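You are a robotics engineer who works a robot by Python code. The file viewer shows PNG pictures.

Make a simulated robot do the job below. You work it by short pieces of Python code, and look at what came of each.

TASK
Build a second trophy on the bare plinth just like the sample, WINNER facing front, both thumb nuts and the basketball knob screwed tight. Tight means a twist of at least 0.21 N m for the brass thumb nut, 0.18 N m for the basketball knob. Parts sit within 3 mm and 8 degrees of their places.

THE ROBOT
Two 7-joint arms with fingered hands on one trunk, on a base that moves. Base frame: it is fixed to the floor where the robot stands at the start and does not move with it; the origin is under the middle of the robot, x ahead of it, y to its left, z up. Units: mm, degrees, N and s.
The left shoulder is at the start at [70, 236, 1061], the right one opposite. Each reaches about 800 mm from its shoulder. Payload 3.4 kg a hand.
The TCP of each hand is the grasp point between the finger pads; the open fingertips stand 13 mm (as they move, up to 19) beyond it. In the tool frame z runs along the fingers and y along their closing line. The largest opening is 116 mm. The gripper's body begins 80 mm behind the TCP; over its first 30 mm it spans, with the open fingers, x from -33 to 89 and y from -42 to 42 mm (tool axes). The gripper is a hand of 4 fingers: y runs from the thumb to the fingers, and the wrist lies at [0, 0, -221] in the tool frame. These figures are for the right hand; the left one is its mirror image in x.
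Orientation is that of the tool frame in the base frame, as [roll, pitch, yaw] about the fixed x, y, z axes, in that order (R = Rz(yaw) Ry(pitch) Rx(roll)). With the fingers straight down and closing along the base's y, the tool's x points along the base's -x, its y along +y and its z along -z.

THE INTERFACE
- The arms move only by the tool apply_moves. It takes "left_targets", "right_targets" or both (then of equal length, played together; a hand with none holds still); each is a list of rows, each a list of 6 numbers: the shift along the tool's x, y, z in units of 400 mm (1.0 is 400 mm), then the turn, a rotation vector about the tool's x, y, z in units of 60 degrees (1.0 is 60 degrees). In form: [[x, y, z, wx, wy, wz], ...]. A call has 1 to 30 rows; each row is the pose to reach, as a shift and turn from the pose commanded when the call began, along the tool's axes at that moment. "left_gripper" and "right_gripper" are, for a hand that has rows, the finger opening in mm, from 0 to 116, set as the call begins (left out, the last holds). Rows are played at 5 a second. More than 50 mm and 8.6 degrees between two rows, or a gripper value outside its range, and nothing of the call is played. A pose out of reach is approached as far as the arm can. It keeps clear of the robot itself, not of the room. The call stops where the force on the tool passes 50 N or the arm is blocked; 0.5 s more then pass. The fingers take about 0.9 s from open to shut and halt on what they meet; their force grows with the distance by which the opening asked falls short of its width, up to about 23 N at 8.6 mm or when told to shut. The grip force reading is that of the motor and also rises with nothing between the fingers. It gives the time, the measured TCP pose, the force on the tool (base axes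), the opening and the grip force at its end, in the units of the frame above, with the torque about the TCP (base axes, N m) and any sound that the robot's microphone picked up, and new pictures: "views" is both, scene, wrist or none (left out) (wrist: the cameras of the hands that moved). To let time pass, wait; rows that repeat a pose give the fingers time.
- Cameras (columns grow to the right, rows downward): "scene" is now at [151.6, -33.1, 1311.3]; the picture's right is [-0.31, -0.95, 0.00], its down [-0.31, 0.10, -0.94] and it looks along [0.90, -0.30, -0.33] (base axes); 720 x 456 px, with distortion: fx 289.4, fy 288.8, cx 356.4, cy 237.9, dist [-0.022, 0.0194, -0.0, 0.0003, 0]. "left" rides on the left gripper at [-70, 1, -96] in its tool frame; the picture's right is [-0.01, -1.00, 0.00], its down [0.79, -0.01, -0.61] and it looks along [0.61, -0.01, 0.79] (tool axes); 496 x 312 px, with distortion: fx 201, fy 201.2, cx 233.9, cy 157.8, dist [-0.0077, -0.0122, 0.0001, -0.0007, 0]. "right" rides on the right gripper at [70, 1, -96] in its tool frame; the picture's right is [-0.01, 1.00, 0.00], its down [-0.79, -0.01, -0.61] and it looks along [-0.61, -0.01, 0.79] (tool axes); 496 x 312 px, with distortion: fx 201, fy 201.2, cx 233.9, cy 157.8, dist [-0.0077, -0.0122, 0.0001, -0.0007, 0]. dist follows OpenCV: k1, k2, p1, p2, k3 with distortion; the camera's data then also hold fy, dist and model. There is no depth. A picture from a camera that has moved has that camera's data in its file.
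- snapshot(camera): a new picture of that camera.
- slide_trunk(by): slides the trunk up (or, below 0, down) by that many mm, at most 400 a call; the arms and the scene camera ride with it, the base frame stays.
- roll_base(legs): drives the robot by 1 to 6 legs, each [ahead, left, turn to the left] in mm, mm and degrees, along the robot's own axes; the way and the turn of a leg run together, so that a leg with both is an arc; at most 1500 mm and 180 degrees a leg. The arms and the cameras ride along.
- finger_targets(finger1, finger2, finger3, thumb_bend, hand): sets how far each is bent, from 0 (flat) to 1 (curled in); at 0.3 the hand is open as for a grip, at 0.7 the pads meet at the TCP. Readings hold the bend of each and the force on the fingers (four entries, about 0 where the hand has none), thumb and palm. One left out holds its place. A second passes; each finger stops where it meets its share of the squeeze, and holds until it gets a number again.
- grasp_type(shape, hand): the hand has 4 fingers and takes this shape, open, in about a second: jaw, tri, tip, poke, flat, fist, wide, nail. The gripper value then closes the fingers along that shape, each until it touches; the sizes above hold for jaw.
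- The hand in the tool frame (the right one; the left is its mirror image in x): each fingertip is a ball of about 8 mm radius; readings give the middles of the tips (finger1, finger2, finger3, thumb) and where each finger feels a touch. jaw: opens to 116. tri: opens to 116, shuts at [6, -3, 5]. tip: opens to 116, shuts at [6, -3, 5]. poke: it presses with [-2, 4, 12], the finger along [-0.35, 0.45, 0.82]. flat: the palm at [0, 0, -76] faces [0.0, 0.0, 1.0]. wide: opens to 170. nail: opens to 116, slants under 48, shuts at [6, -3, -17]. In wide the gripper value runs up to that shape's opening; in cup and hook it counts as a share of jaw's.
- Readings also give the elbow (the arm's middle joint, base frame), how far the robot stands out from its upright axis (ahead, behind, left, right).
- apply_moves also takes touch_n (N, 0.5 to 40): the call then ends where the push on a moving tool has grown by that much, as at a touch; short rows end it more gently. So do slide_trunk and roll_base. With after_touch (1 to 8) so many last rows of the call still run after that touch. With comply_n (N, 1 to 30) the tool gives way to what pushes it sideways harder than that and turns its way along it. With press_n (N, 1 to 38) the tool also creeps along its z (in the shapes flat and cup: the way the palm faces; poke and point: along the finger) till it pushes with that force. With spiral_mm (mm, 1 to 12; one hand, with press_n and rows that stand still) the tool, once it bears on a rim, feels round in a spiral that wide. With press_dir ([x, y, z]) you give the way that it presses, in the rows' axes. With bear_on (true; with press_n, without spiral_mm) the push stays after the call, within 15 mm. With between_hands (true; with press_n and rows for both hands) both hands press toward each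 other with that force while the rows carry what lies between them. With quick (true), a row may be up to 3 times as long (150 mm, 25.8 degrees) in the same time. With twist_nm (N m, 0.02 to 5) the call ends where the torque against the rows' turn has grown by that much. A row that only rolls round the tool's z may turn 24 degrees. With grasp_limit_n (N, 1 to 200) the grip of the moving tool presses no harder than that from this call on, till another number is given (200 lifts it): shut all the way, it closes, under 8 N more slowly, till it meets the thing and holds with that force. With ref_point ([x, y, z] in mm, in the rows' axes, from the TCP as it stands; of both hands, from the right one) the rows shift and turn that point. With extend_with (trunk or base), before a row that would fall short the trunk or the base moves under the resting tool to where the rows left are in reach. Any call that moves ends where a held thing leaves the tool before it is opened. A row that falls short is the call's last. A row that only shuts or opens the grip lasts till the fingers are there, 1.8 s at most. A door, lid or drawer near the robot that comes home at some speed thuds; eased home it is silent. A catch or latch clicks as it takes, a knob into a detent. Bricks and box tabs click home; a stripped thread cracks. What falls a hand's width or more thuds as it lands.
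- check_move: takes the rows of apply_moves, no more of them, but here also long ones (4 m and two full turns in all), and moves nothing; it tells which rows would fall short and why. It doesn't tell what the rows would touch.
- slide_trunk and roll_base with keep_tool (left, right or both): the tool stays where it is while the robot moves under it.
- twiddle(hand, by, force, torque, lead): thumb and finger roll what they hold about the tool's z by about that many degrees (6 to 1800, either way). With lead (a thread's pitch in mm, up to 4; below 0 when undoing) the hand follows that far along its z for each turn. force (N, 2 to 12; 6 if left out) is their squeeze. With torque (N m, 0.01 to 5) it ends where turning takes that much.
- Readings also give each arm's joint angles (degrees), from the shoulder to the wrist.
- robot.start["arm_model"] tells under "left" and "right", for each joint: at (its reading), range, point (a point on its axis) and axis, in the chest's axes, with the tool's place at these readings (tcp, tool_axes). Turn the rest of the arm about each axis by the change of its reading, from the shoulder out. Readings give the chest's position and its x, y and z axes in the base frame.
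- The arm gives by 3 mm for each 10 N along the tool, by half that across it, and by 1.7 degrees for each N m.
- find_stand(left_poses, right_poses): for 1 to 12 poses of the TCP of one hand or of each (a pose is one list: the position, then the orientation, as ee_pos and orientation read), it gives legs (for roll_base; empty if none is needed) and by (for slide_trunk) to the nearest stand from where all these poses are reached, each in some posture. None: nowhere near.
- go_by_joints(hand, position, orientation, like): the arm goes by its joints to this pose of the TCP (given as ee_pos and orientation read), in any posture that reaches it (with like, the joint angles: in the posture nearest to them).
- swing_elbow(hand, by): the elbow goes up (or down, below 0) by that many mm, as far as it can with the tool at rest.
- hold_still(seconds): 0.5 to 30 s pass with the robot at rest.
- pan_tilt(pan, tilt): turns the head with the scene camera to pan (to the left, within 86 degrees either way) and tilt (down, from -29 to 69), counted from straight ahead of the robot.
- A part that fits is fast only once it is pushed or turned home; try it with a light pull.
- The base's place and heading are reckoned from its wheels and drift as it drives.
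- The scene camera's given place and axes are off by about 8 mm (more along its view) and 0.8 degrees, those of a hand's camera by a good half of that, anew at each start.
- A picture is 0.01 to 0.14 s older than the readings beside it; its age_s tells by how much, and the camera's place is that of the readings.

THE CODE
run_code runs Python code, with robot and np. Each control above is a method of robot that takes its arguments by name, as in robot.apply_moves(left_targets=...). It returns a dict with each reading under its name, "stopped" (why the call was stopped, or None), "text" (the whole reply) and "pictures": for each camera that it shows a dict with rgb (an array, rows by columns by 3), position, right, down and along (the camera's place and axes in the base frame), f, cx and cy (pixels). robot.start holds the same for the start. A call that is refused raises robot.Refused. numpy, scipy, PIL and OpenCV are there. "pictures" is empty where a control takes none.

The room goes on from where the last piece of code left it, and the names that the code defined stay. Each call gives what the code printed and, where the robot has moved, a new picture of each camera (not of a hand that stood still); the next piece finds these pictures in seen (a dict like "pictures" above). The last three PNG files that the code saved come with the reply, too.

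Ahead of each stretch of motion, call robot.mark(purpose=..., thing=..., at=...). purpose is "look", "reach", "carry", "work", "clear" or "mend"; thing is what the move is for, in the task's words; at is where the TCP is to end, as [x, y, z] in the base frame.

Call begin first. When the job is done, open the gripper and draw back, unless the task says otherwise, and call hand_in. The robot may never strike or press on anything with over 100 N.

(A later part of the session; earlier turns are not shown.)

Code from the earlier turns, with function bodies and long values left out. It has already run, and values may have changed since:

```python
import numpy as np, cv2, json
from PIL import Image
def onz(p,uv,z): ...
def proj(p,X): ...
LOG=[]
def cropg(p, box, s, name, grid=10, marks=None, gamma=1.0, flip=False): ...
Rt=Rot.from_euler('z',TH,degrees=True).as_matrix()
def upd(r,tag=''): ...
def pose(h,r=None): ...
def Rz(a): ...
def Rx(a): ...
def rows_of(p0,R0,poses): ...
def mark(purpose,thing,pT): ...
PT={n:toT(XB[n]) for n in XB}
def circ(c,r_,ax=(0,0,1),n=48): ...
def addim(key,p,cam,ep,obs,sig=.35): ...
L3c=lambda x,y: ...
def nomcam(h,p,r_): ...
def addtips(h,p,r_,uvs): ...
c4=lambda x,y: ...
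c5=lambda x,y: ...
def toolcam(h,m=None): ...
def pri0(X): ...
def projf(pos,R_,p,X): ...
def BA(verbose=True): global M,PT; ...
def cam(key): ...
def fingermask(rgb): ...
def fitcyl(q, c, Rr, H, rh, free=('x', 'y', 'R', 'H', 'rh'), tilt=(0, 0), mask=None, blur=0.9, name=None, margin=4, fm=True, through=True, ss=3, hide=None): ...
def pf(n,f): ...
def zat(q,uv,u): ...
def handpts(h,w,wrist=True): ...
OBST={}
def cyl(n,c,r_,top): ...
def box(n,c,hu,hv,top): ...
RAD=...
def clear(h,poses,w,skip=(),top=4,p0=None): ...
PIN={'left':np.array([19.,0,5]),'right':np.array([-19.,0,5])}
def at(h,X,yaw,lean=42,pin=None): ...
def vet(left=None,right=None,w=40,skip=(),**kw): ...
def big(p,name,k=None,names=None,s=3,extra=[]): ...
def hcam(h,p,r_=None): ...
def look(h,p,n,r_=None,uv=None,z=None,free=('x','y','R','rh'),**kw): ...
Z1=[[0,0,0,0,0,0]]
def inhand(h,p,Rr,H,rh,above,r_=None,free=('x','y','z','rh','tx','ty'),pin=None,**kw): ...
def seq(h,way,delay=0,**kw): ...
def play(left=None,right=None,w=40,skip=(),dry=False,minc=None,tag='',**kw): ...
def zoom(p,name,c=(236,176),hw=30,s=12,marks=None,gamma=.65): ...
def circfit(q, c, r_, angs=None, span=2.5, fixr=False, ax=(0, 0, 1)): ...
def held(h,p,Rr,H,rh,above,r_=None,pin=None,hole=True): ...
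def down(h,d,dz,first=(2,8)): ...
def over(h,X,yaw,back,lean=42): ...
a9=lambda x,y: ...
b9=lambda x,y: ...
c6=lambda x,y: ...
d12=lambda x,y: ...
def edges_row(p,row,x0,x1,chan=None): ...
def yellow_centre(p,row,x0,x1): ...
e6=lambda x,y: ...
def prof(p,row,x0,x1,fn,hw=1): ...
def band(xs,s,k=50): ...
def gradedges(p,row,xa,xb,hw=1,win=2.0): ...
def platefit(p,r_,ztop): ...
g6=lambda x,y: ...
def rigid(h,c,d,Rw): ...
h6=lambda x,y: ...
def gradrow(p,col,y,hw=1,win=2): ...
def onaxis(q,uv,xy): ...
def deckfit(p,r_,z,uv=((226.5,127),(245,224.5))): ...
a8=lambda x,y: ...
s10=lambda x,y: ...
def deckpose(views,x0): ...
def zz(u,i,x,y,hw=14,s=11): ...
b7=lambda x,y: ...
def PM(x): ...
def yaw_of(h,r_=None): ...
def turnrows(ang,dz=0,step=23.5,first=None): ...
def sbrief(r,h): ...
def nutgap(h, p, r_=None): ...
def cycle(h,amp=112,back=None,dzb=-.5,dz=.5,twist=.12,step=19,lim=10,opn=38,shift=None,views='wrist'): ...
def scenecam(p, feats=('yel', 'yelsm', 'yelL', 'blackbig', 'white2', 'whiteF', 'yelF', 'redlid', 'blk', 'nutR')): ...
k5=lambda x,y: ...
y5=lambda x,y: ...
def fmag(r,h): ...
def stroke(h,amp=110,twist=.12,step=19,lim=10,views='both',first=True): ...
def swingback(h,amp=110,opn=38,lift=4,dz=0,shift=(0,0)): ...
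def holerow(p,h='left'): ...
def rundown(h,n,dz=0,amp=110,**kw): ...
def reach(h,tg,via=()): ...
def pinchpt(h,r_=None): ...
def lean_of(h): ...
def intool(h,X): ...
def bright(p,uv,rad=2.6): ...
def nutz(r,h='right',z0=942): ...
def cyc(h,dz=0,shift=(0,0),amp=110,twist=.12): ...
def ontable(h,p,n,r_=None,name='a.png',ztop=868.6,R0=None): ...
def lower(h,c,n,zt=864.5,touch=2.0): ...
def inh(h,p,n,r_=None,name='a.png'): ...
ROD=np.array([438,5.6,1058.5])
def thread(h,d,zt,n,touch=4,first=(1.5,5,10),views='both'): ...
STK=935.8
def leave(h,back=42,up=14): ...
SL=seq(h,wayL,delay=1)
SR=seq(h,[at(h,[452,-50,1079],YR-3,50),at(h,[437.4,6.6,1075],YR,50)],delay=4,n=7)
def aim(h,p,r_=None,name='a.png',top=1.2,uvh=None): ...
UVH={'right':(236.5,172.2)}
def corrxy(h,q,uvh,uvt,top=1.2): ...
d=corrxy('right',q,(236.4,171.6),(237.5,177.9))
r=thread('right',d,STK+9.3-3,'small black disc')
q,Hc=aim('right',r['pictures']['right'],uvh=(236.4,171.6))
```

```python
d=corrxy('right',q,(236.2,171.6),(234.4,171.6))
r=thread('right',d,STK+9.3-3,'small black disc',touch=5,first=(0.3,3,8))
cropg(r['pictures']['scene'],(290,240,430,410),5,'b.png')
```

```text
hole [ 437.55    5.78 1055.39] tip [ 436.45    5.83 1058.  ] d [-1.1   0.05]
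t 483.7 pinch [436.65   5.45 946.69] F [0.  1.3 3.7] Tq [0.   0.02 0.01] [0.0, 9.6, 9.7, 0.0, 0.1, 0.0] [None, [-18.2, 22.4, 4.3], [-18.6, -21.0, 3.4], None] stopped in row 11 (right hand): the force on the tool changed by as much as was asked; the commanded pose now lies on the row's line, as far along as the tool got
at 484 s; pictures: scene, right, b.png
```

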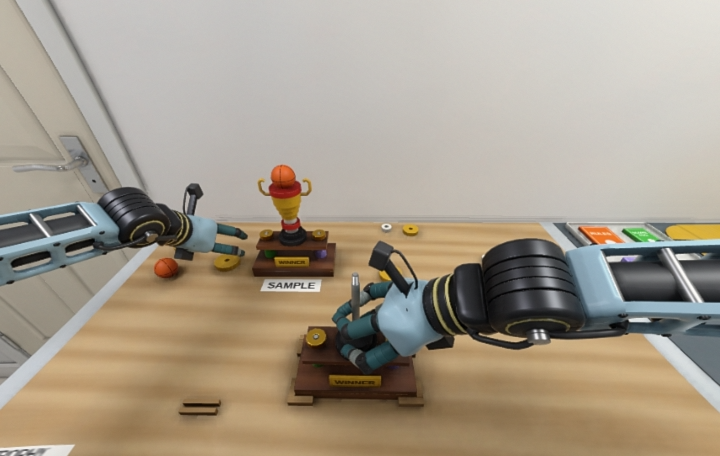

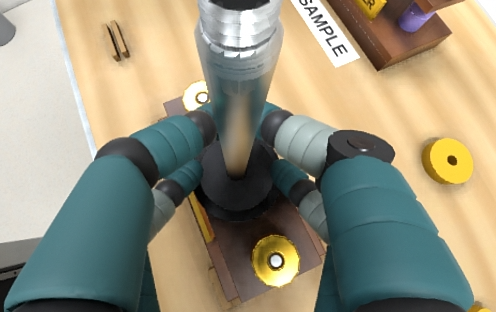

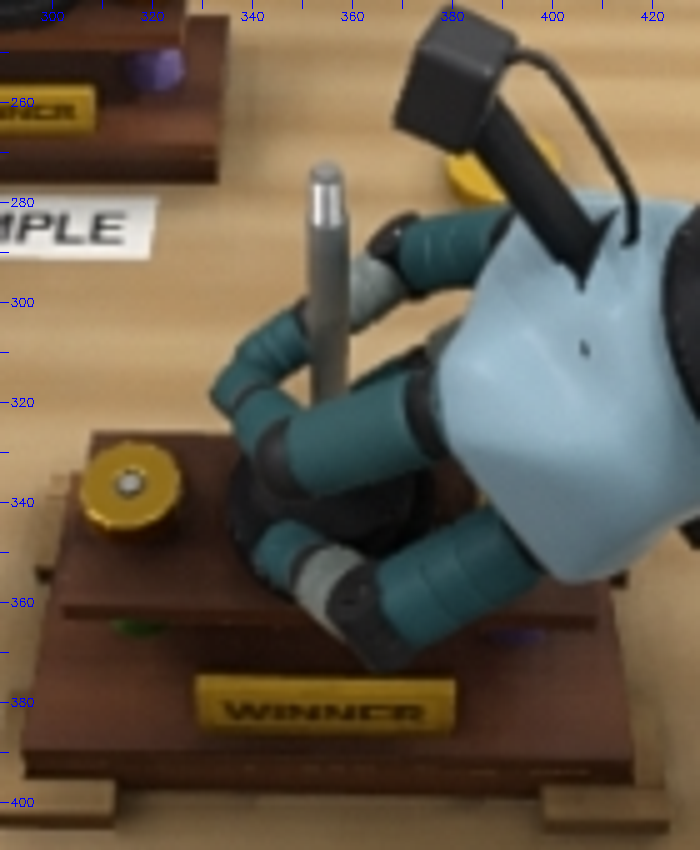

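```python
STK=946.6; cyl('stack1',ROD,22,STK)
def fetch(h,n,yaw,lean,opn,thing,mid=None,zh=892,dry=False,other=None,**kw):
    c=PT[n]; f=Rz(yaw)@[1,0,0]; L=leave(h); pn=L[-1][0]+L[-1][1]@PIN[h]
    way=L+([at(h,m[:3],m[3],m[4]) for m in mid] if mid else [])+[at(h,np.r_[c[:2],zh+26]-f*14,yaw,lean),at(h,np.r_[c[:2],zh],yaw,lean)]
    S=seq(h,way,delay=1); mark('reach',thing,S[-1][0])
    print('at grasp',clear(h,[at(h,np.r_[c[:2],867.4],yaw,lean)],opn,p0=S[-1],top=3,skip=(n,'table')),'after leaving',clear(h,S[4:],opn,p0=S[3],top=3))
    a={h:S}; a.update(other or {})
    r=play(**a,w=opn,skip=(n,),minc=-1,dry=dry,**{h+'_gripper':opn},views='both',**kw)
    if r is None: return None
    f=ontable(h,r['pictures'][h],n); print('pinch',pinchpt(h)); return f
fetch('right','white2',18,46,52,'white disc',mid=[(520,-170,985,42,48)],dry=True)
```

```text
at grasp [('redlid', (26.9, 0, [-19.0, 54.0, -40.0])), ('yelsm', (45.9, 0, [-19.0, -54.0, -40.0])), ('yelF', (128.3, 0, [19.0, -34.0, 5.0]))] after leaving [('white2', (22.4, 9, [-19.0, 34.0, 5.0])), ('table', (25.7, 9, [-19.0, -34.0, 5.0])), ('nutR2', (34.0, 0, [-19.0, -34.0, 5.0]))]
right clear [('stack1', (2.5, 0, [-19.0, 34.0, 5.0])), ('stack0', (3.2, 0, [-19.0, 34.0, 5.0])), ('rod', (8.9, 0, [72.0, 0.0, -100.0]))]
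14 rows; hands apart 258 ['every row is in reach']
at 484 s; pictures: scene
```

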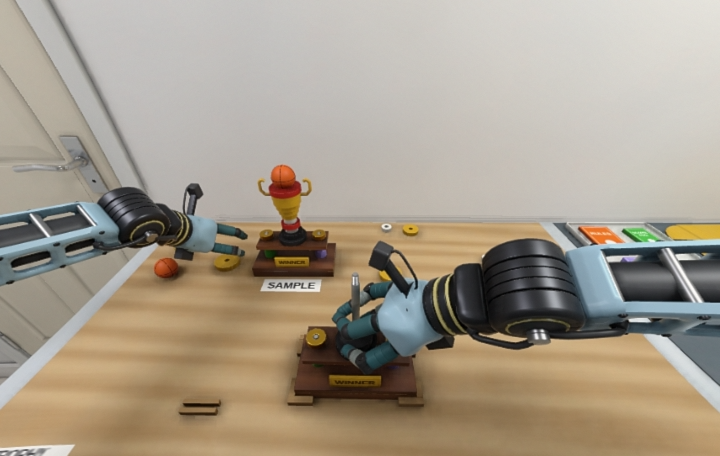

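```python
f=fetch('right','white2',18,46,54,'white disc',mid=[(520,-170,985,42,48)])
```

```text
at grasp [('redlid', (26.7, 0, [-19.0, 51.0, -33.0])), ('yelsm', (45.7, 0, [-19.0, -55.0, -40.0])), ('yelF', (127.8, 0, [19.0, -35.0, 5.0]))] after leaving [('white2', (23.1, 9, [-19.0, 35.0, 5.0])), ('table', (25.7, 9, [-19.0, -35.0, 5.0])), ('nutR2', (34.1, 0, [-19.0, -35.0, 5.0]))]
right clear [('stack0', (3.5, 0, [-19.0, 35.0, 5.0])), ('stack1', (3.5, 0, [-19.0, 35.0, 5.0])), ('rod', (8.9, 0, [72.0, 0.0, -100.0]))]
14 rows; hands apart 258 ['every row is in reach']
t 488.5 stopped: None
  right T [ 708.99 -283.95  911.4 ] z [0.682, 0.223, -0.696] w 53.9 gf 0.0 F [ 1.7  -0.53  0.  ] Tq [-0.01 -0.01 -0.02] ff [0.0, 0.0, 0.0, 0.0, 0.1, 0.0]
   tips [[18.7, 34.2, 5.2], [-19.4, 35.7, 4.1], [-18.8, -34.2, 4.8], [19.1, -35.0, 5.6]] q [112.8, 57.3, -120.4, 90.5, -91.5, 34.4, -71.6]
   ["right joints allow a turn about the tool's z of: [240.0, -100.0]"]
white2 c [ 695.12 -286.27  868.6 ] R 13.00 H 10.40 rh 5.44 tx 0.00 ty 0.00 b 0.44 rms 7.88
  circfit [ 695.19 -286.31  868.6 ] 12.98 0.09
pinch [ 699.87 -287.04  894.28]
at 488 s; pictures: scene, right, a.png
```

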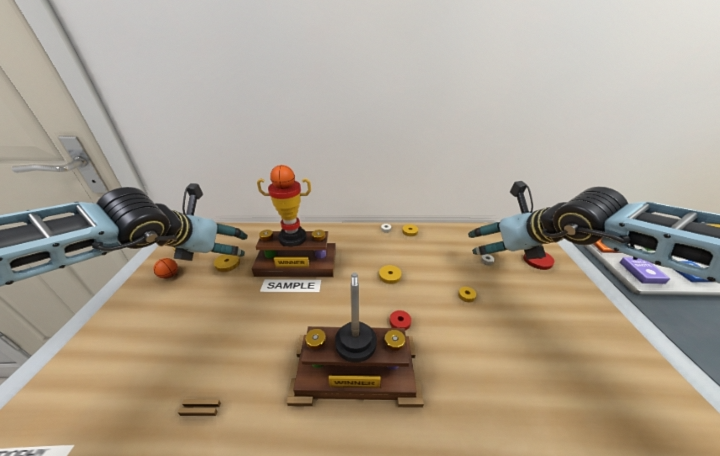

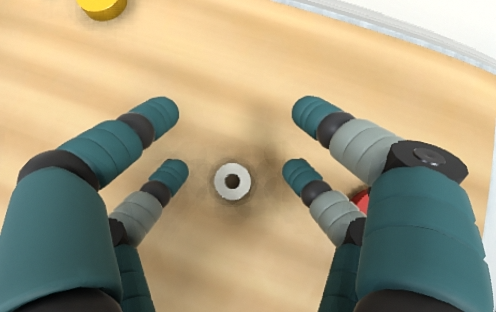

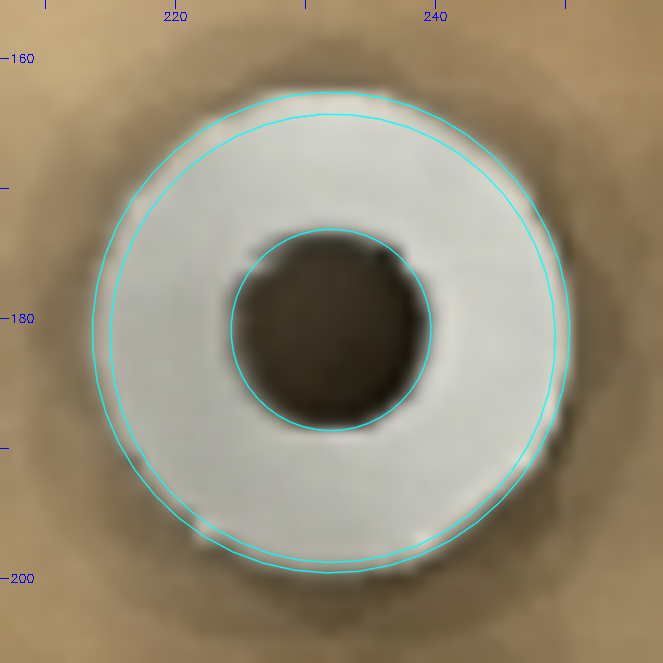

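```python
def lower(h,c,n,zt=864.5,touch=2.0,opn=None):
    pn=pinchpt(h); d=np.array(c[:2])-pn[:2]; dz=pn[2]-zt
    p,R_=pose(h); zs=[z for z in (3,dz-12,dz-7,dz-3.5,dz) if z>=3]; zs=sorted(set(zs))
    S=[(p+np.r_[d,-z],R_) for z in zs]
    mark('reach',n,S[-1][0]); kw={} if opn is None else {h+'_gripper':opn}
    r=upd(robot.apply_moves(**{h+'_targets':rows_of(p,R_,S)},touch_n=touch,views='wrist',**kw))
    print('t',r['time_s'],'pinch',pinchpt(h),'F',np.round(np.array(r[h+'_wrist_force'])@Rt,1),r[h+'_finger forces'],r.get(h+'_touch'),str(r['stopped'])[:40]); return r
def pick(h,n,f,thing,lim=10):
    RAD[n]=round(float(f['R']),1)
    r=lower(h,f['c'],thing,opn=float(round(2*RAD[n]+13)))
    q=hcam(h,r['pictures'][h]); c,rr,e=circfit(q,f['c'],RAD[n],span=3.5); pn=pinchpt(h); off=Rz(-yaw_of(h))@(c-pn); print('disc rel pinch',off,'R',round(rr,2))
    if pn[2]>869.6 or np.abs(off[:2]).max()>2.6: print('NOT CLOSED'); return None
    r=upd(robot.apply_moves(**{h+'_targets':Z1,h+'_gripper':0},grasp_limit_n=lim,views='wrist'))
    print('F',np.round(np.array(r[h+'_wrist_force'])@Rt,1),r[h+'_finger forces'],r.get(h+'_touch'))
    q=hcam(h,r['pictures'][h]); pn=pinchpt(h); b,rb,eb=circfit(q,np.r_[c[:2],pn[2]+1.2],5.7,span=2.5); b,rb,eb=circfit(q,b,5.7,span=1.)
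    UVH[h]=tuple(proj(q,b)[0]); print('hole',b,'r %.2f e %.2f'%(rb,eb),'rel pinch',Rz(-yaw_of(h))@(b-pn),'uv',UVH[h])
    zoom(r['pictures'][h],'a.png',(236,176),50,7,marks=[proj(q,circ(b,RAD[n])),proj(q,circ(b,rb))])
    OBST.pop(n,None); return pose(h)[1].T@(b-pose(h)[0])
HP=pick('right','white2',f,'white disc')
```

```text
t 490.6 pinch [ 693.93 -284.56  867.86] F [0.  0.5 0.4] [0.0, 0.0, 1.1, 0.0, 0.0, 0.0] [None, None, [-23.1, -30.7, 14.7], None] stopped in row 5 (right hand): the force
disc rel pinch [ 0.09 -1.17  0.74] R 12.89
F [-0.1 -0.3  0.5] [0.0, 8.6, 8.4, 0.1, 0.1, 0.0] [None, [-18.4, 13.5, 5.0], [-18.6, -10.7, 3.7], None]
hole [ 694.03 -285.62  869.06] r 5.36 e 0.08 rel pinch [-0.35 -0.88  1.2 ] uv (np.float64(236.85765948590802), np.float64(172.39787255678402))
at 493 s; pictures: scene, right, a.png
```

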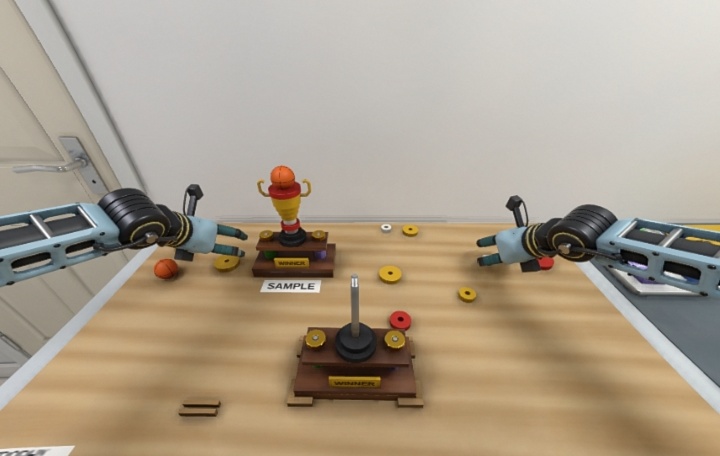

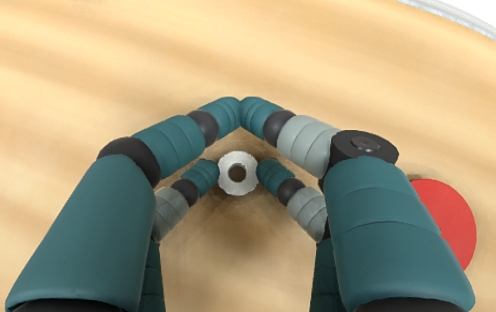

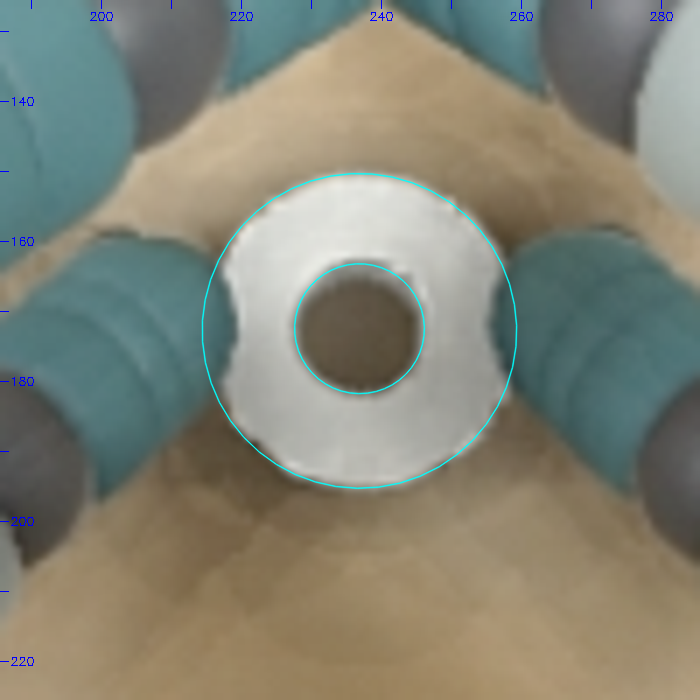

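```python
RODH={'right':np.array([436.3,5.5]),'left':np.array([437.3,5.4])}
def carry(h,HP,thing,yaw=None,mid=None,zt=1075.0,w=30,dry=False,other=None):
    yaw=yaw if yaw is not None else (66 if h=='right' else -70)
    pn=pinchpt(h); y0=yaw_of(h); ln=lean_of(h); R0=pose(h)[1]; c0=pose(h)[0]+R0@HP
    def P(X,y): R_=Rz(y-y0)@R0; return (np.array(X,float)-R_@HP,R_)
    g=np.r_[RODH[h],zt]; v=(c0-g)[:2]; D=np.linalg.norm(v); v/=D
    way=[P(c0+[0,0,24]-np.r_[v*3,0],y0)]+([P(m[:3],m[3]) for m in mid] if mid else [])+[P(np.r_[g[:2]+v*55,zt+16],yaw+(y0-yaw)*.1),P(g+[0,0,10],yaw)]
    S=seq(h,way); S+=[P(g+[0,0,3],yaw),P(g,yaw)]
    mark('carry',thing,S[-1][0]); a={h:S}; a.update(other or {})
    return play(**a,w=w,minc=-2,dry=dry,views='both',skip=('table',))
r=carry('right',HP,'white disc',mid=[(560,-150,1010,42)])
q,Hc=aim('right',r['pictures']['right'])
```

```text
right clear [('rod', (13.4, 14, [-19.0, 23.0, 5.0])), ('redlid', (35.8, 0, [-19.0, 51.0, -38.0])), ('yelsm', (49.7, 0, [-19.0, -51.0, -38.0]))]
15 rows; hands apart 242 ['every row is in reach']
t 496.5 stopped: None
  right T [ 437.52   15.54 1092.1 ] z [0.3, 0.653, -0.696] w 3.9 gf 10.6 F [-0.37 -0.14 -1.1 ] Tq [-0.01  0.02 -0.01] ff [0.1, 8.2, 8.3, 0.0, 0.0, 0.0]
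   tips [[19.8, 7.5, 4.1], [-19.2, 20.2, 3.4], [-18.7, -17.2, 4.5], [18.8, -2.9, 4.3]] q [133.2, 46.7, -97.8, 122.9, -62.4, 49.3, -76.8]
   ["right joints allow a turn about the tool's z of: [280.0, -100.0]"]
hole [ 434.33    6.04 1076.18] pinch [ 433.67    6.71 1074.98] aligned tip would be at [236.37 174.47]
at 496 s; pictures: scene, right, a.png
```

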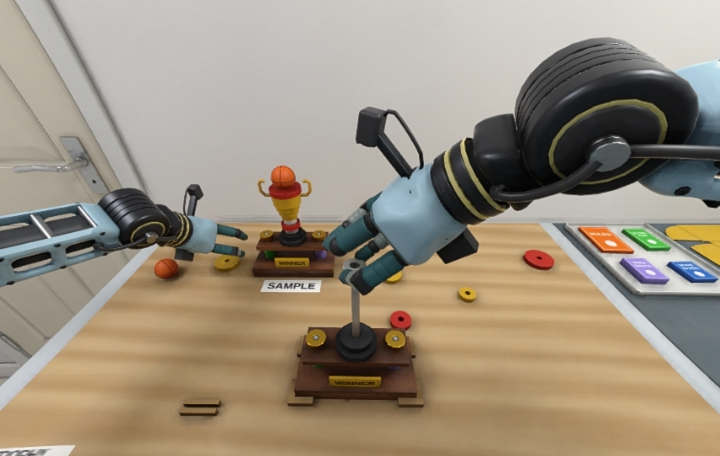

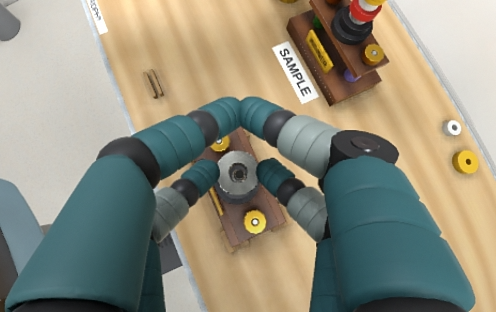

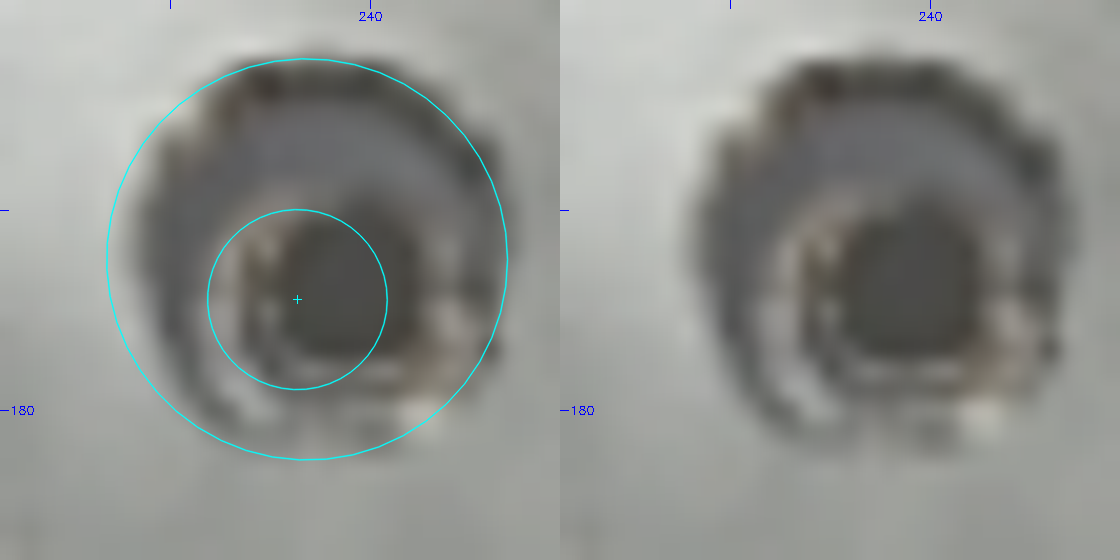

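```python
d=corrxy('right',q,(237.5,172.2),(239.2,173.6))
r=thread('right',d*.4,STK+9.3-3,'white disc',touch=4.5)
cropg(r['pictures']['scene'],(290,240,430,410),5,'b.png')
if pinchpt('right')[2]>1030: q,Hc=aim('right',r['pictures']['right'],uvh=(237.5,172.2))
```

```text
hole [ 434.72    5.99 1076.18] tip [ 436.29    5.78 1058.  ] d [ 1.57 -0.21]
t 502.3 pinch [436.6    5.71 959.88] F [-0.3  1.5  3. ] Tq [-0.    0.01 -0.02] [0.0, 9.1, 10.8, 0.0, 0.1, 0.0] [None, [-19.2, 14.7, 5.2], [-20.3, -12.2, 4.6], None] stopped in row 12 (right hand): the force on the tool changed by as much as was asked; the commanded pose now lies on the row's line, as far along as the tool got
at 502 s; pictures: scene, right, b.png
```

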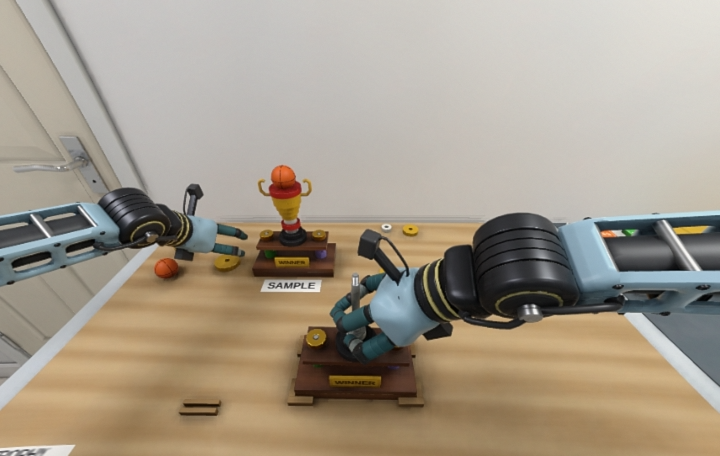

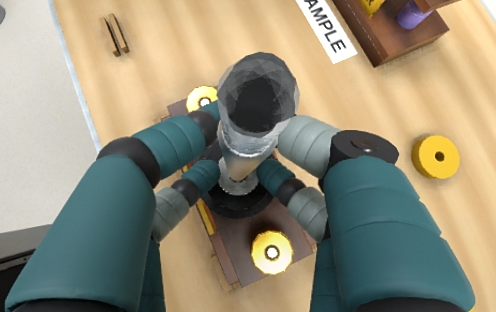

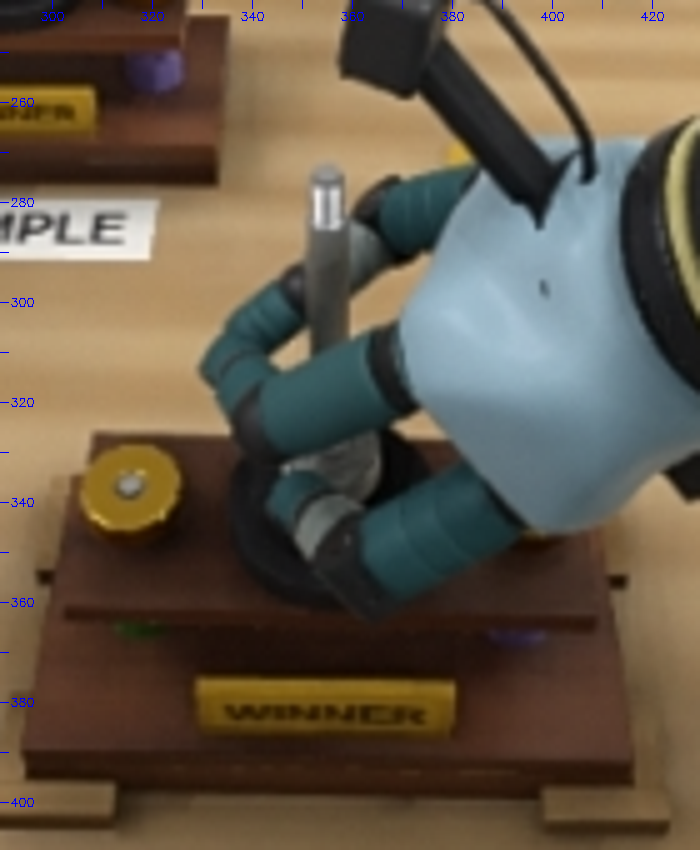

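```python
STK=957.6; cyl('stack2',ROD,13,STK)
box('plinth',(437.5,5.7),45,85,880.5); box('deck',(437.5,5.7),28,71.5,925.5)
box('blockBR',(470,-70),22,19,867)
for y in (80,90,100,110,120):
    for ln in (40,46):
        tg=at('right',[527,-71,867.6],y,ln)
        print(y,ln,clear('right',[tg],49,p0=at('right',[527,-71,895],y,ln),skip=('red','table'),top=3),reach('right',tg,via=[at('right',[500,-120,980],80,ln)])[0][:150])
```

```text
80 40 [('plinth', (-6.7, 0, [-19.0, -43.0, -17.0])), ('deck', (-5.2, 0, [19.0, -54.0, -40.0])), ('blockBR', (-5.2, 0, [-19.0, -32.0, 5.0]))] every row is in reach
80 46 [('plinth', (-8.3, 0, [-19.0, -43.0, -17.0])), ('deck', (-6.1, 0, [19.0, -54.0, -40.0])), ('blockBR', (-5.2, 0, [-19.0, -32.0, 5.0]))] every row is in reach
90 40 [('blockBR', (-5.7, 0, [-19.0, -32.0, 5.0])), ('plinth', (-5.1, 0, [-19.0, -40.0, -10.0])), ('deck', (-4.6, 0, [19.0, -54.0, -40.0]))] every row is in reach
90 46 [('blockBR', (-5.7, 0, [-19.0, -32.0, 5.0])), ('plinth', (-4.7, 0, [-19.0, -40.0, -10.0])), ('deck', (-0.3, 0, [19.0, -50.0, -32.0]))] every row is in reach
100 40 [('blockBR', (-5.2, 0, [-19.0, -32.0, 5.0])), ('plinth', (0.6, 0, [-19.0, -40.0, -10.0])), ('deck', (1.4, 0, [19.0, -50.0, -32.0]))] every row is in reach
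100 46 [('blockBR', (-5.2, 0, [-19.0, -32.0, 5.0])), ('plinth', (1.2, 0, [-19.0, -36.0, -2.0])), ('deck', (5.0, 0, [19.0, -47.0, -25.0]))] every row is in reach
110 40 [('blockBR', (-3.8, 0, [-19.0, -32.0, 5.0])), ('plinth', (3.9, 0, [19.0, -32.0, 5.0])), ('deck', (6.0, 0, [19.0, -43.0, -17.0]))] every row is in reach
110 46 [('blockBR', (-3.8, 0, [-19.0, -32.0, 5.0])), ('plinth', (5.9, 0, [-19.0, -32.0, 5.0])), ('deck', (9.2, 0, [19.0, -40.0, -10.0]))] every row is in reach
120 40 [('blockBR', (-1.4, 0, [-19.0, -32.0, 5.0])), ('plinth', (3.4, 0, [19.0, -32.0, 5.0])), ('deck', (9.0, 0, [19.0, -36.0, -2.0]))] every row is in reach
120 46 [('blockBR', (-1.4, 0, [-19.0, -32.0, 5.0])), ('plinth', (6.5, 0, [19.0, -32.0, 5.0])), ('deck', (11.2, 0, [19.0, -36.0, -2.0]))] every row is in reach
at 502 s; pictures: scene
```

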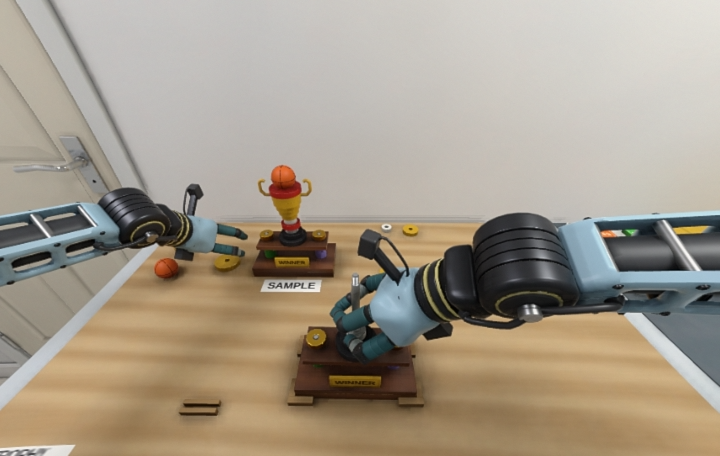

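```python
idx=[i for i,(t,r_) in enumerate(LOG) if 'time_s' in r_ and abs(r_['time_s']-438.8)<.3][0]
idx2=[i for i,(t,r_) in enumerate(LOG) if 'time_s' in r_ and abs(r_['time_s']-304.3)<.3][0]
def ortho(q,z,u0,u1,v0,v1,s=8,name='a.png',g=10):
    U,V=np.meshgrid(np.arange(u1,u0,-1/s),np.arange(v1,v0,-1/s),indexing='ij')
    uv=proj(q,np.c_[U.ravel(),V.ravel(),np.full(U.size,z)]).reshape(U.shape+(2,)).astype(np.float32)
    im=cv2.remap(q['rgb'],uv[...,0],uv[...,1],cv2.INTER_CUBIC); im=(255*(im/255.)**.8).astype(np.uint8).copy()
    for u in range(int(np.ceil(u0/g))*g,int(u1),g):
        y=int((u1-u)*s); cv2.line(im,(0,y),(10,y),(0,0,255),1); cv2.putText(im,str(u),(12,y+4),0,.4,(0,0,255),1)
    for v in range(int(np.ceil(v0/g))*g,int(v1),g):
        x=int((v1-v)*s); cv2.line(im,(x,0),(x,10),(0,0,255),1); cv2.putText(im,str(v),(x-12,22),0,.4,(0,0,255),1)
    if name: Image.fromarray(im).save(name)
    return im
ortho(hcam('right',LOG[idx][1]['pictures']['right'],LOG[idx][1]),866,440,560,-120,-20,6,'a.png')
ortho(hcam('right',LOG[idx2][1]['pictures']['right'],LOG[idx2][1]),866,440,560,-120,-20,6,'b.png'); None
```

```text
at 502 s; pictures: a.png, b.png
```

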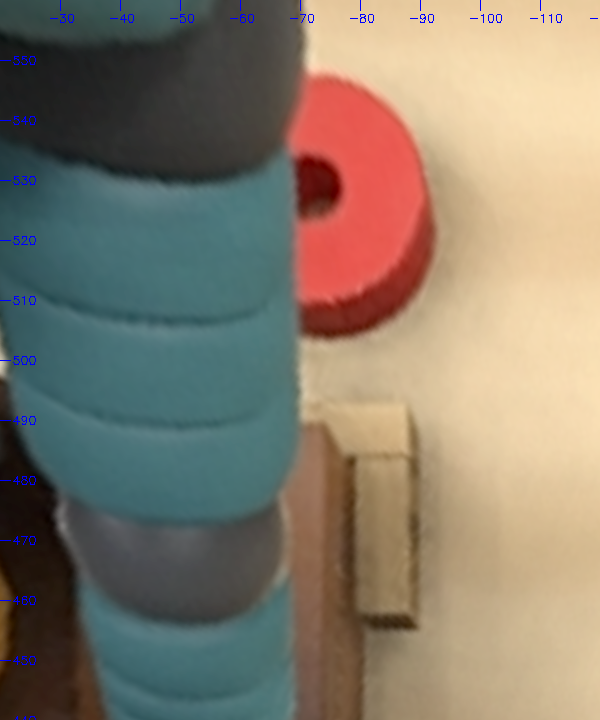

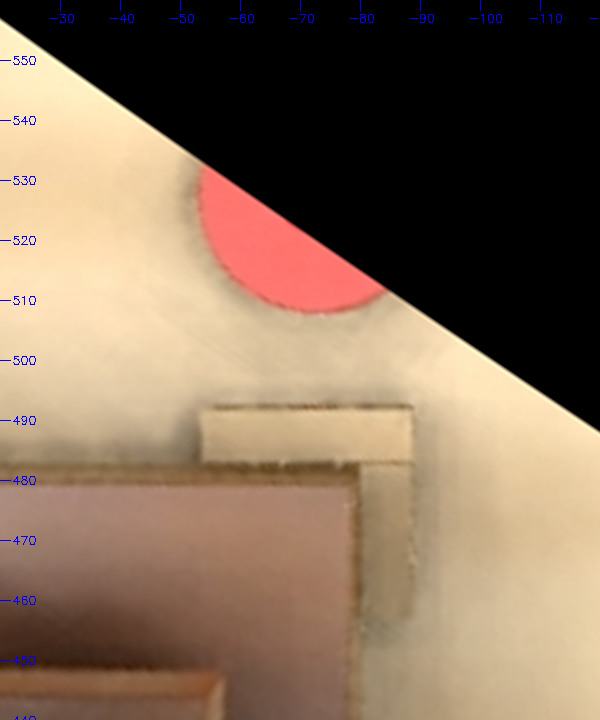

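```python
box('blockBR',(475,-71.5),17.5,17.5,866.3); PT['red'][:2]=[526.7,-72]
for y,ln in ((125,46),(135,46),(145,46),(135,50),(145,50),(0,25),(10,25),(10,33)):
    tg=at('right',[526.7,-72,867.6],y,ln)
    print(y,ln,clear('right',[tg],48,p0=at('right',[526.7,-72,895],y,ln),skip=('red','table'),top=3),reach('right',tg,via=[at('right',[500,-120,980],80,ln)])[0][:150])
```

```text
125 46 [('blockBR', (-0.1, 0, [-19.0, -32.0, 5.0])), ('plinth', (6.4, 0, [19.0, -32.0, 5.0])), ('deck', (11.8, 0, [19.0, -32.0, 5.0]))] every row is in reach
135 46 [('blockBR', (4.6, 0, [-19.0, -32.0, 5.0])), ('plinth', (6.4, 0, [19.0, -32.0, 5.0])), ('deck', (14.1, 0, [19.0, -32.0, 5.0]))] right hand would fall short: row 2 (row 2: joint 6, 7 at its end (1 is at the shoulder); short by 8.0 mm and 4.0 degrees; another posture of the arm r
145 46 [('plinth', (7.2, 0, [19.0, -32.0, 5.0])), ('blockBR', (10.1, 0, [-19.0, -32.0, 5.0])), ('deck', (19.1, 0, [19.0, -32.0, 5.0]))] right hand would fall short: row 2 (row 2: joint 6, 7 at its end (1 is at the shoulder); short by 22.0 mm and 12.0 degrees; another posture of the arm
135 50 [('blockBR', (4.6, 0, [-19.0, -32.0, 5.0])), ('plinth', (8.5, 0, [19.0, -32.0, 5.0])), ('deck', (15.9, 0, [19.0, -32.0, 5.0]))] right hand would fall short: row 2 (row 2: joint 6, 7 at its end (1 is at the shoulder); short by 10.0 mm and 4.0 degrees; another posture of the arm 
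145 50 [('plinth', (9.6, 0, [19.0, -32.0, 5.0])), ('blockBR', (10.1, 0, [-19.0, -32.0, 5.0])), ('deck', (21.0, 0, [19.0, -32.0, 5.0]))] right hand would fall short: row 2 (row 2: joint 6, 7 at its end (1 is at the shoulder); short by 24.0 mm and 13.0 degrees; another posture of the arm
0 25 [('deck', (8.4, 0, [-38.0, 0.0, -90.0])), ('nutR2', (13.6, 0, [-38.0, 0.0, -90.0])), ('rod', (18.5, 0, [0.0, 0.0, -221.0]))] every row is in reach
10 25 [('deck', (12.0, 0, [-19.0, -35.0, -72.0])), ('plinth', (15.7, 0, [-19.0, -46.0, -25.0])), ('nutR2', (17.5, 0, [-21.0, -30.0, -88.0]))] every row is in reach
10 33 [('deck', (1.4, 0, [-19.0, -35.0, -72.0])), ('nutR2', (5.2, 0, [-21.0, -30.0, -88.0])), ('plinth', (11.2, 0, [-19.0, -50.0, -32.0]))] every row is in reach
at 502 s; pictures: scene
```

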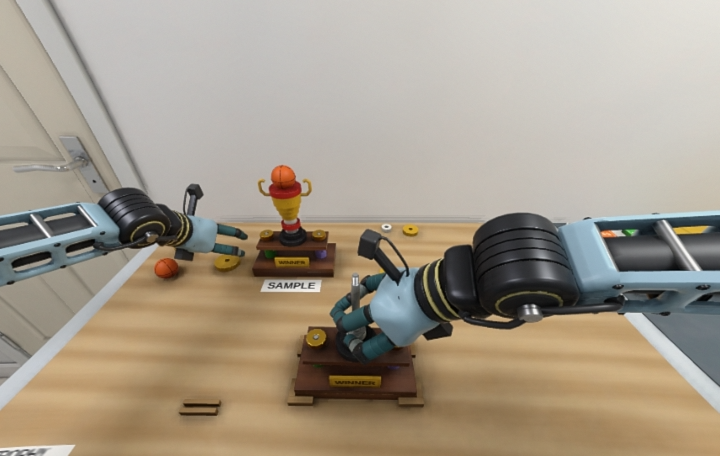

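```python
for y,ln in ((10,28),(18,28),(25,28)):
    tg=at('right',[526.7,-72,867.6],y,ln)
    print(y,ln,clear('right',[tg],50,p0=at('right',[526.7,-72,895],y,ln),skip=('red','table'),top=4))
h='right'; L=leave(h,back=45,up=12)
way=L+[at(h,[470,-85,985],48,38),at(h,[522,-80,950],22,29),at(h,[526.7,-72,915],16,28),at(h,[526.7,-72,893],16,28)]
S=seq(h,way,delay=1,step=30)
play(right=S,w=50,skip=('red',),dry=True); print(clear(h,S[4:],50,p0=S[3],top=4))
```

```text
10 28 [('deck', (8.0, 0, [-19.0, -35.0, -72.0])), ('nutR2', (12.8, 0, [-21.0, -30.0, -88.0])), ('plinth', (14.0, 0, [-19.0, -47.0, -25.0])), ('blockBR', (21.7, 0, [-19.0, -36.0, -2.0]))]
18 28 [('deck', (4.4, 0, [-19.0, -40.0, -64.0])), ('plinth', (9.2, 0, [-19.0, -47.0, -25.0])), ('nutR2', (11.5, 0, [-21.0, -30.0, -88.0])), ('blockBR', (17.1, 0, [-19.0, -36.0, -2.0]))]
25 28 [('deck', (1.4, 0, [-19.0, -40.0, -64.0])), ('plinth', (5.9, 0, [-19.0, -47.0, -25.0])), ('nutR2', (12.4, 0, [-21.0, -30.0, -88.0])), ('blockBR', (12.9, 0, [-19.0, -36.0, -2.0]))]
right clear [('stack1', (8.3, 0, [-19.0, 33.0, 5.0])), ('stack2', (10.6, 0, [-19.0, 33.0, 5.0])), ('deck', (13.2, 12, [-19.0, -54.0, -40.0]))]
13 rows; hands apart 252 ['every row is in reach']
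[('deck', (13.2, 8, [-19.0, -54.0, -40.0])), ('rod', (19.0, 0, [19.0, -33.0, 5.0])), ('stack0', (19.3, 8, [-19.0, -54.0, -40.0])), ('red', (19.5, 8, [-19.0, -33.0, 5.0]))]
at 502 s; pictures: scene
```

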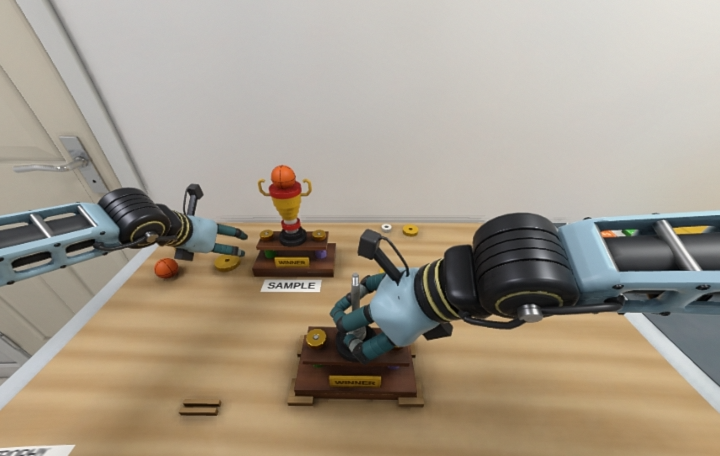

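```python
way=L+[at(h,[470,-88,986],46,38),at(h,[524,-80,952],15,28),at(h,[526.7,-72,915],8,27),at(h,[526.7,-72,893],8,27)]
S=seq(h,way,delay=1,step=30)
print(clear('right',[at('right',[526.7,-72,867.6],8,27)],50,p0=S[-1],skip=('red','table'),top=4))
mark('reach','red disc',S[-1][0])
r=play(right=S,w=50,skip=('red',),minc=6,right_gripper=50,views='both')
f=ontable(h,r['pictures'][h],'red'); print(pinchpt(h))
cropg(r['pictures']['scene'],(290,240,470,410),5,'b.png')
```

```text
[('deck', (10.2, 0, [-19.0, -35.0, -72.0])), ('nutR2', (15.1, 0, [-21.0, -30.0, -88.0])), ('plinth', (15.9, 0, [-19.0, -47.0, -25.0])), ('blockBR', (23.0, 0, [-19.0, -36.0, -2.0]))]
right clear [('stack1', (8.3, 0, [-19.0, 33.0, 5.0])), ('stack2', (10.6, 0, [-19.0, 33.0, 5.0])), ('stack0', (16.1, 0, [-19.0, 33.0, 5.0]))]
14 rows; hands apart 252 ['every row is in reach']
t 507.2 stopped: None
  right T [540.59 -69.65 904.6 ] z [0.451, 0.066, -0.89] w 49.4 gf 0.0 F [-0.69 -0.16  1.  ] Tq [-0.02  0.02  0.05] ff [0.2, 0.1, 0.0, 0.0, 0.0, 0.1]
   tips [[18.6, 33.3, 4.8], [-19.6, 32.2, 3.8], [-19.2, -32.9, 5.5], [19.0, -33.1, 4.8]] q [129.0, 28.4, -123.3, 115.4, -91.5, 56.9, -12.8]
   ["right joints allow a turn about the tool's z of: [180.0, -150.0]"]
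red c [525.03 -72.05 868.6 ] R 18.36 H 10.40 rh 5.43 tx 0.00 ty 0.00 b 0.70 rms 8.91
  circfit [525.21 -71.99 868.6 ] 18.85 0.12
[526.09 -71.63 891.49]
at 507 s; pictures: scene, right, a.png, b.png
```

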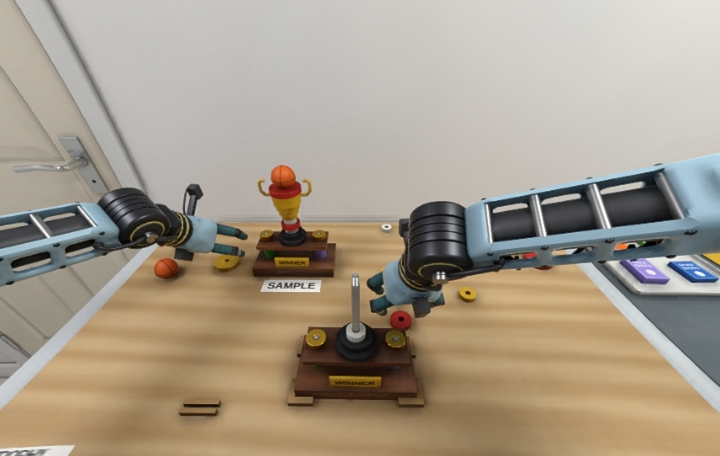

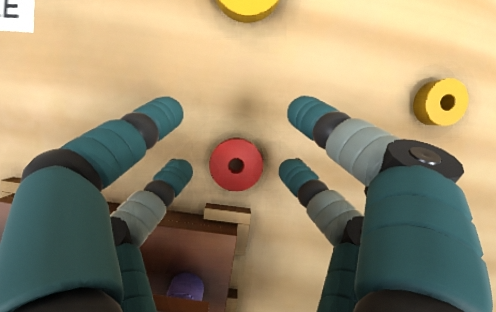

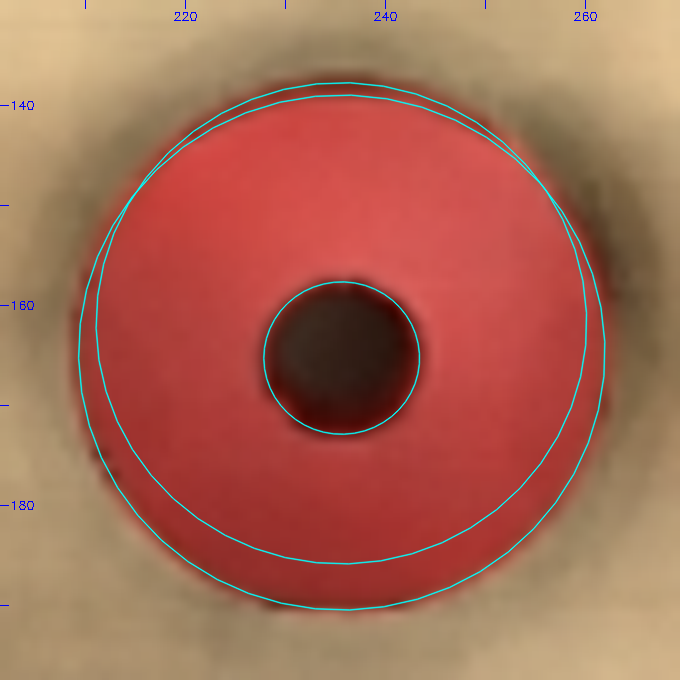

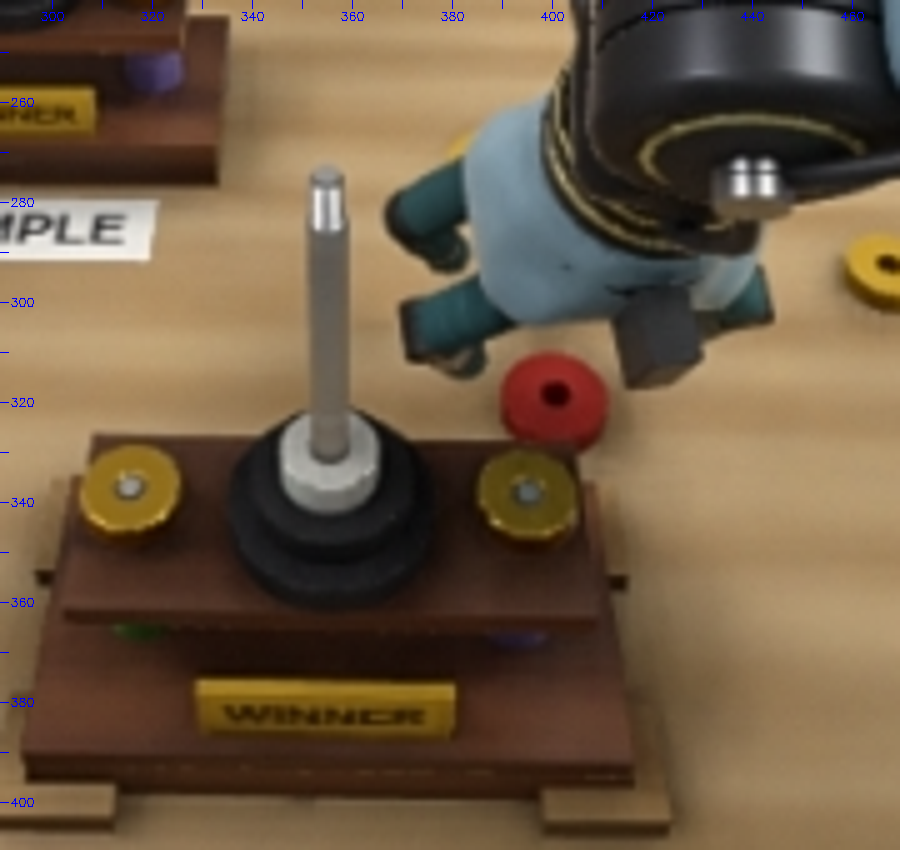

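```python
f['c'][0]+=.6
HP=pick('right','red',f,'red disc')
```

```text
t 509.3 pinch [525.03 -70.94 868.84] F [ 0.  -0.3 -0.1] [0.1, 0.3, 0.0, 0.0, 0.1, 0.0] None stopped in row 5 (right hand): the force
disc rel pinch [ 0.43 -1.   -0.24] R 18.94
F [ 1.2 -0.1  0. ] [0.0, 9.1, 9.2, 0.0, 0.1, 0.0] [None, [-18.2, 18.8, 4.1], [-19.0, -19.2, 4.0], None]
hole [525.77 -70.8  870.32] r 5.64 e 0.06 rel pinch [0.73 0.04 1.2 ] uv (np.float64(235.25005365986257), np.float64(171.26915685887823))
at 515 s; pictures: scene, right, a.png
```

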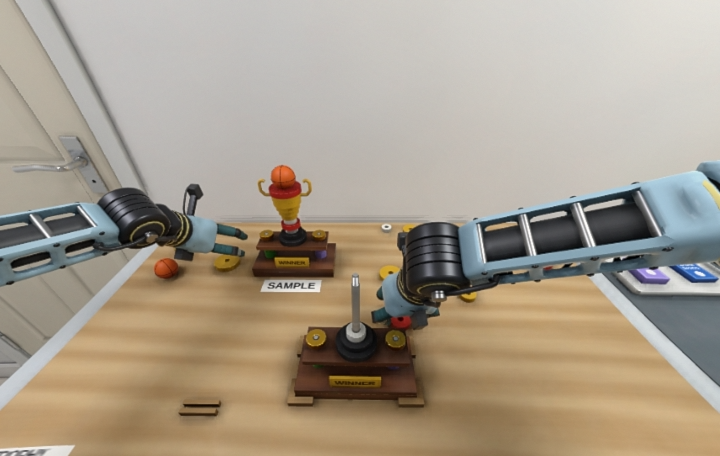

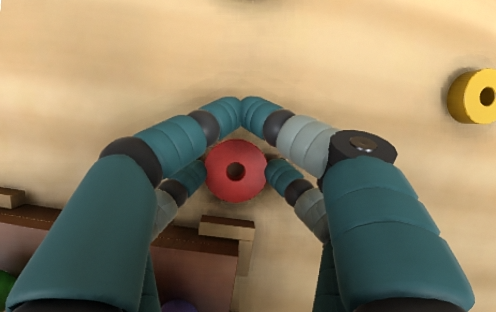

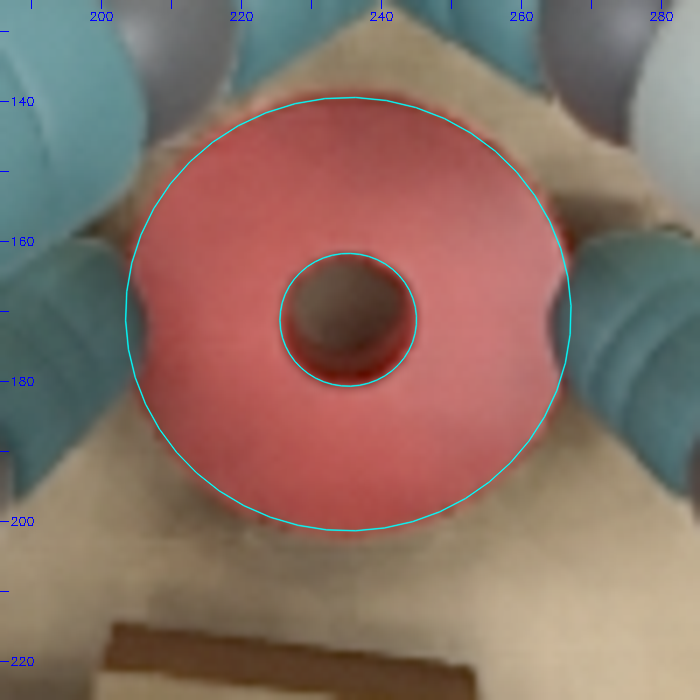

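```python
print(reach('right',at('right',[436.3,5.5,970],50,27),via=[at('right',[436.3,5.5,1075],50,27)]))
r=carry('right',HP,'red disc',yaw=50,mid=[(515,-72,990,20)],zt=1076,w=36)
q,Hc=aim('right',r['pictures']['right'],top=0)
cropg(r['pictures']['scene'],(300,225,410,365),5,'b.png')
```

```text
['every row is in reach']
right clear [('deck', (11.8, 0, [-19.0, -39.0, -64.0])), ('nutR2', (16.9, 0, [-38.0, 0.0, -90.0])), ('rod', (17.1, 10, [-19.0, 26.0, 5.0]))]
11 rows; hands apart 230 ['every row is in reach']
t 519.3 stopped: None
  right T [ 445.52   15.06 1085.8 ] z [0.29, 0.349, -0.891] w 6.7 gf 10.0 F [ 0.28  0.11 -0.3 ] Tq [-0.    0.01  0.04] ff [0.0, 8.6, 8.9, 0.0, 0.1, 0.0]
   tips [[19.1, 7.5, 5.0], [-19.2, 23.6, 4.6], [-19.5, -23.9, 4.2], [18.5, -3.4, 4.2]] q [137.2, 30.8, -97.5, 109.2, -59.1, 69.4, -61.5]
   ["right joints allow a turn about the tool's z of: [260.0, -110.0]"]
hole [ 436.43    4.1  1072.72] pinch [ 436.19    3.75 1072.72] aligned tip would be at [235.13 165.74]
at 519 s; pictures: scene, right, a.png, b.png
```

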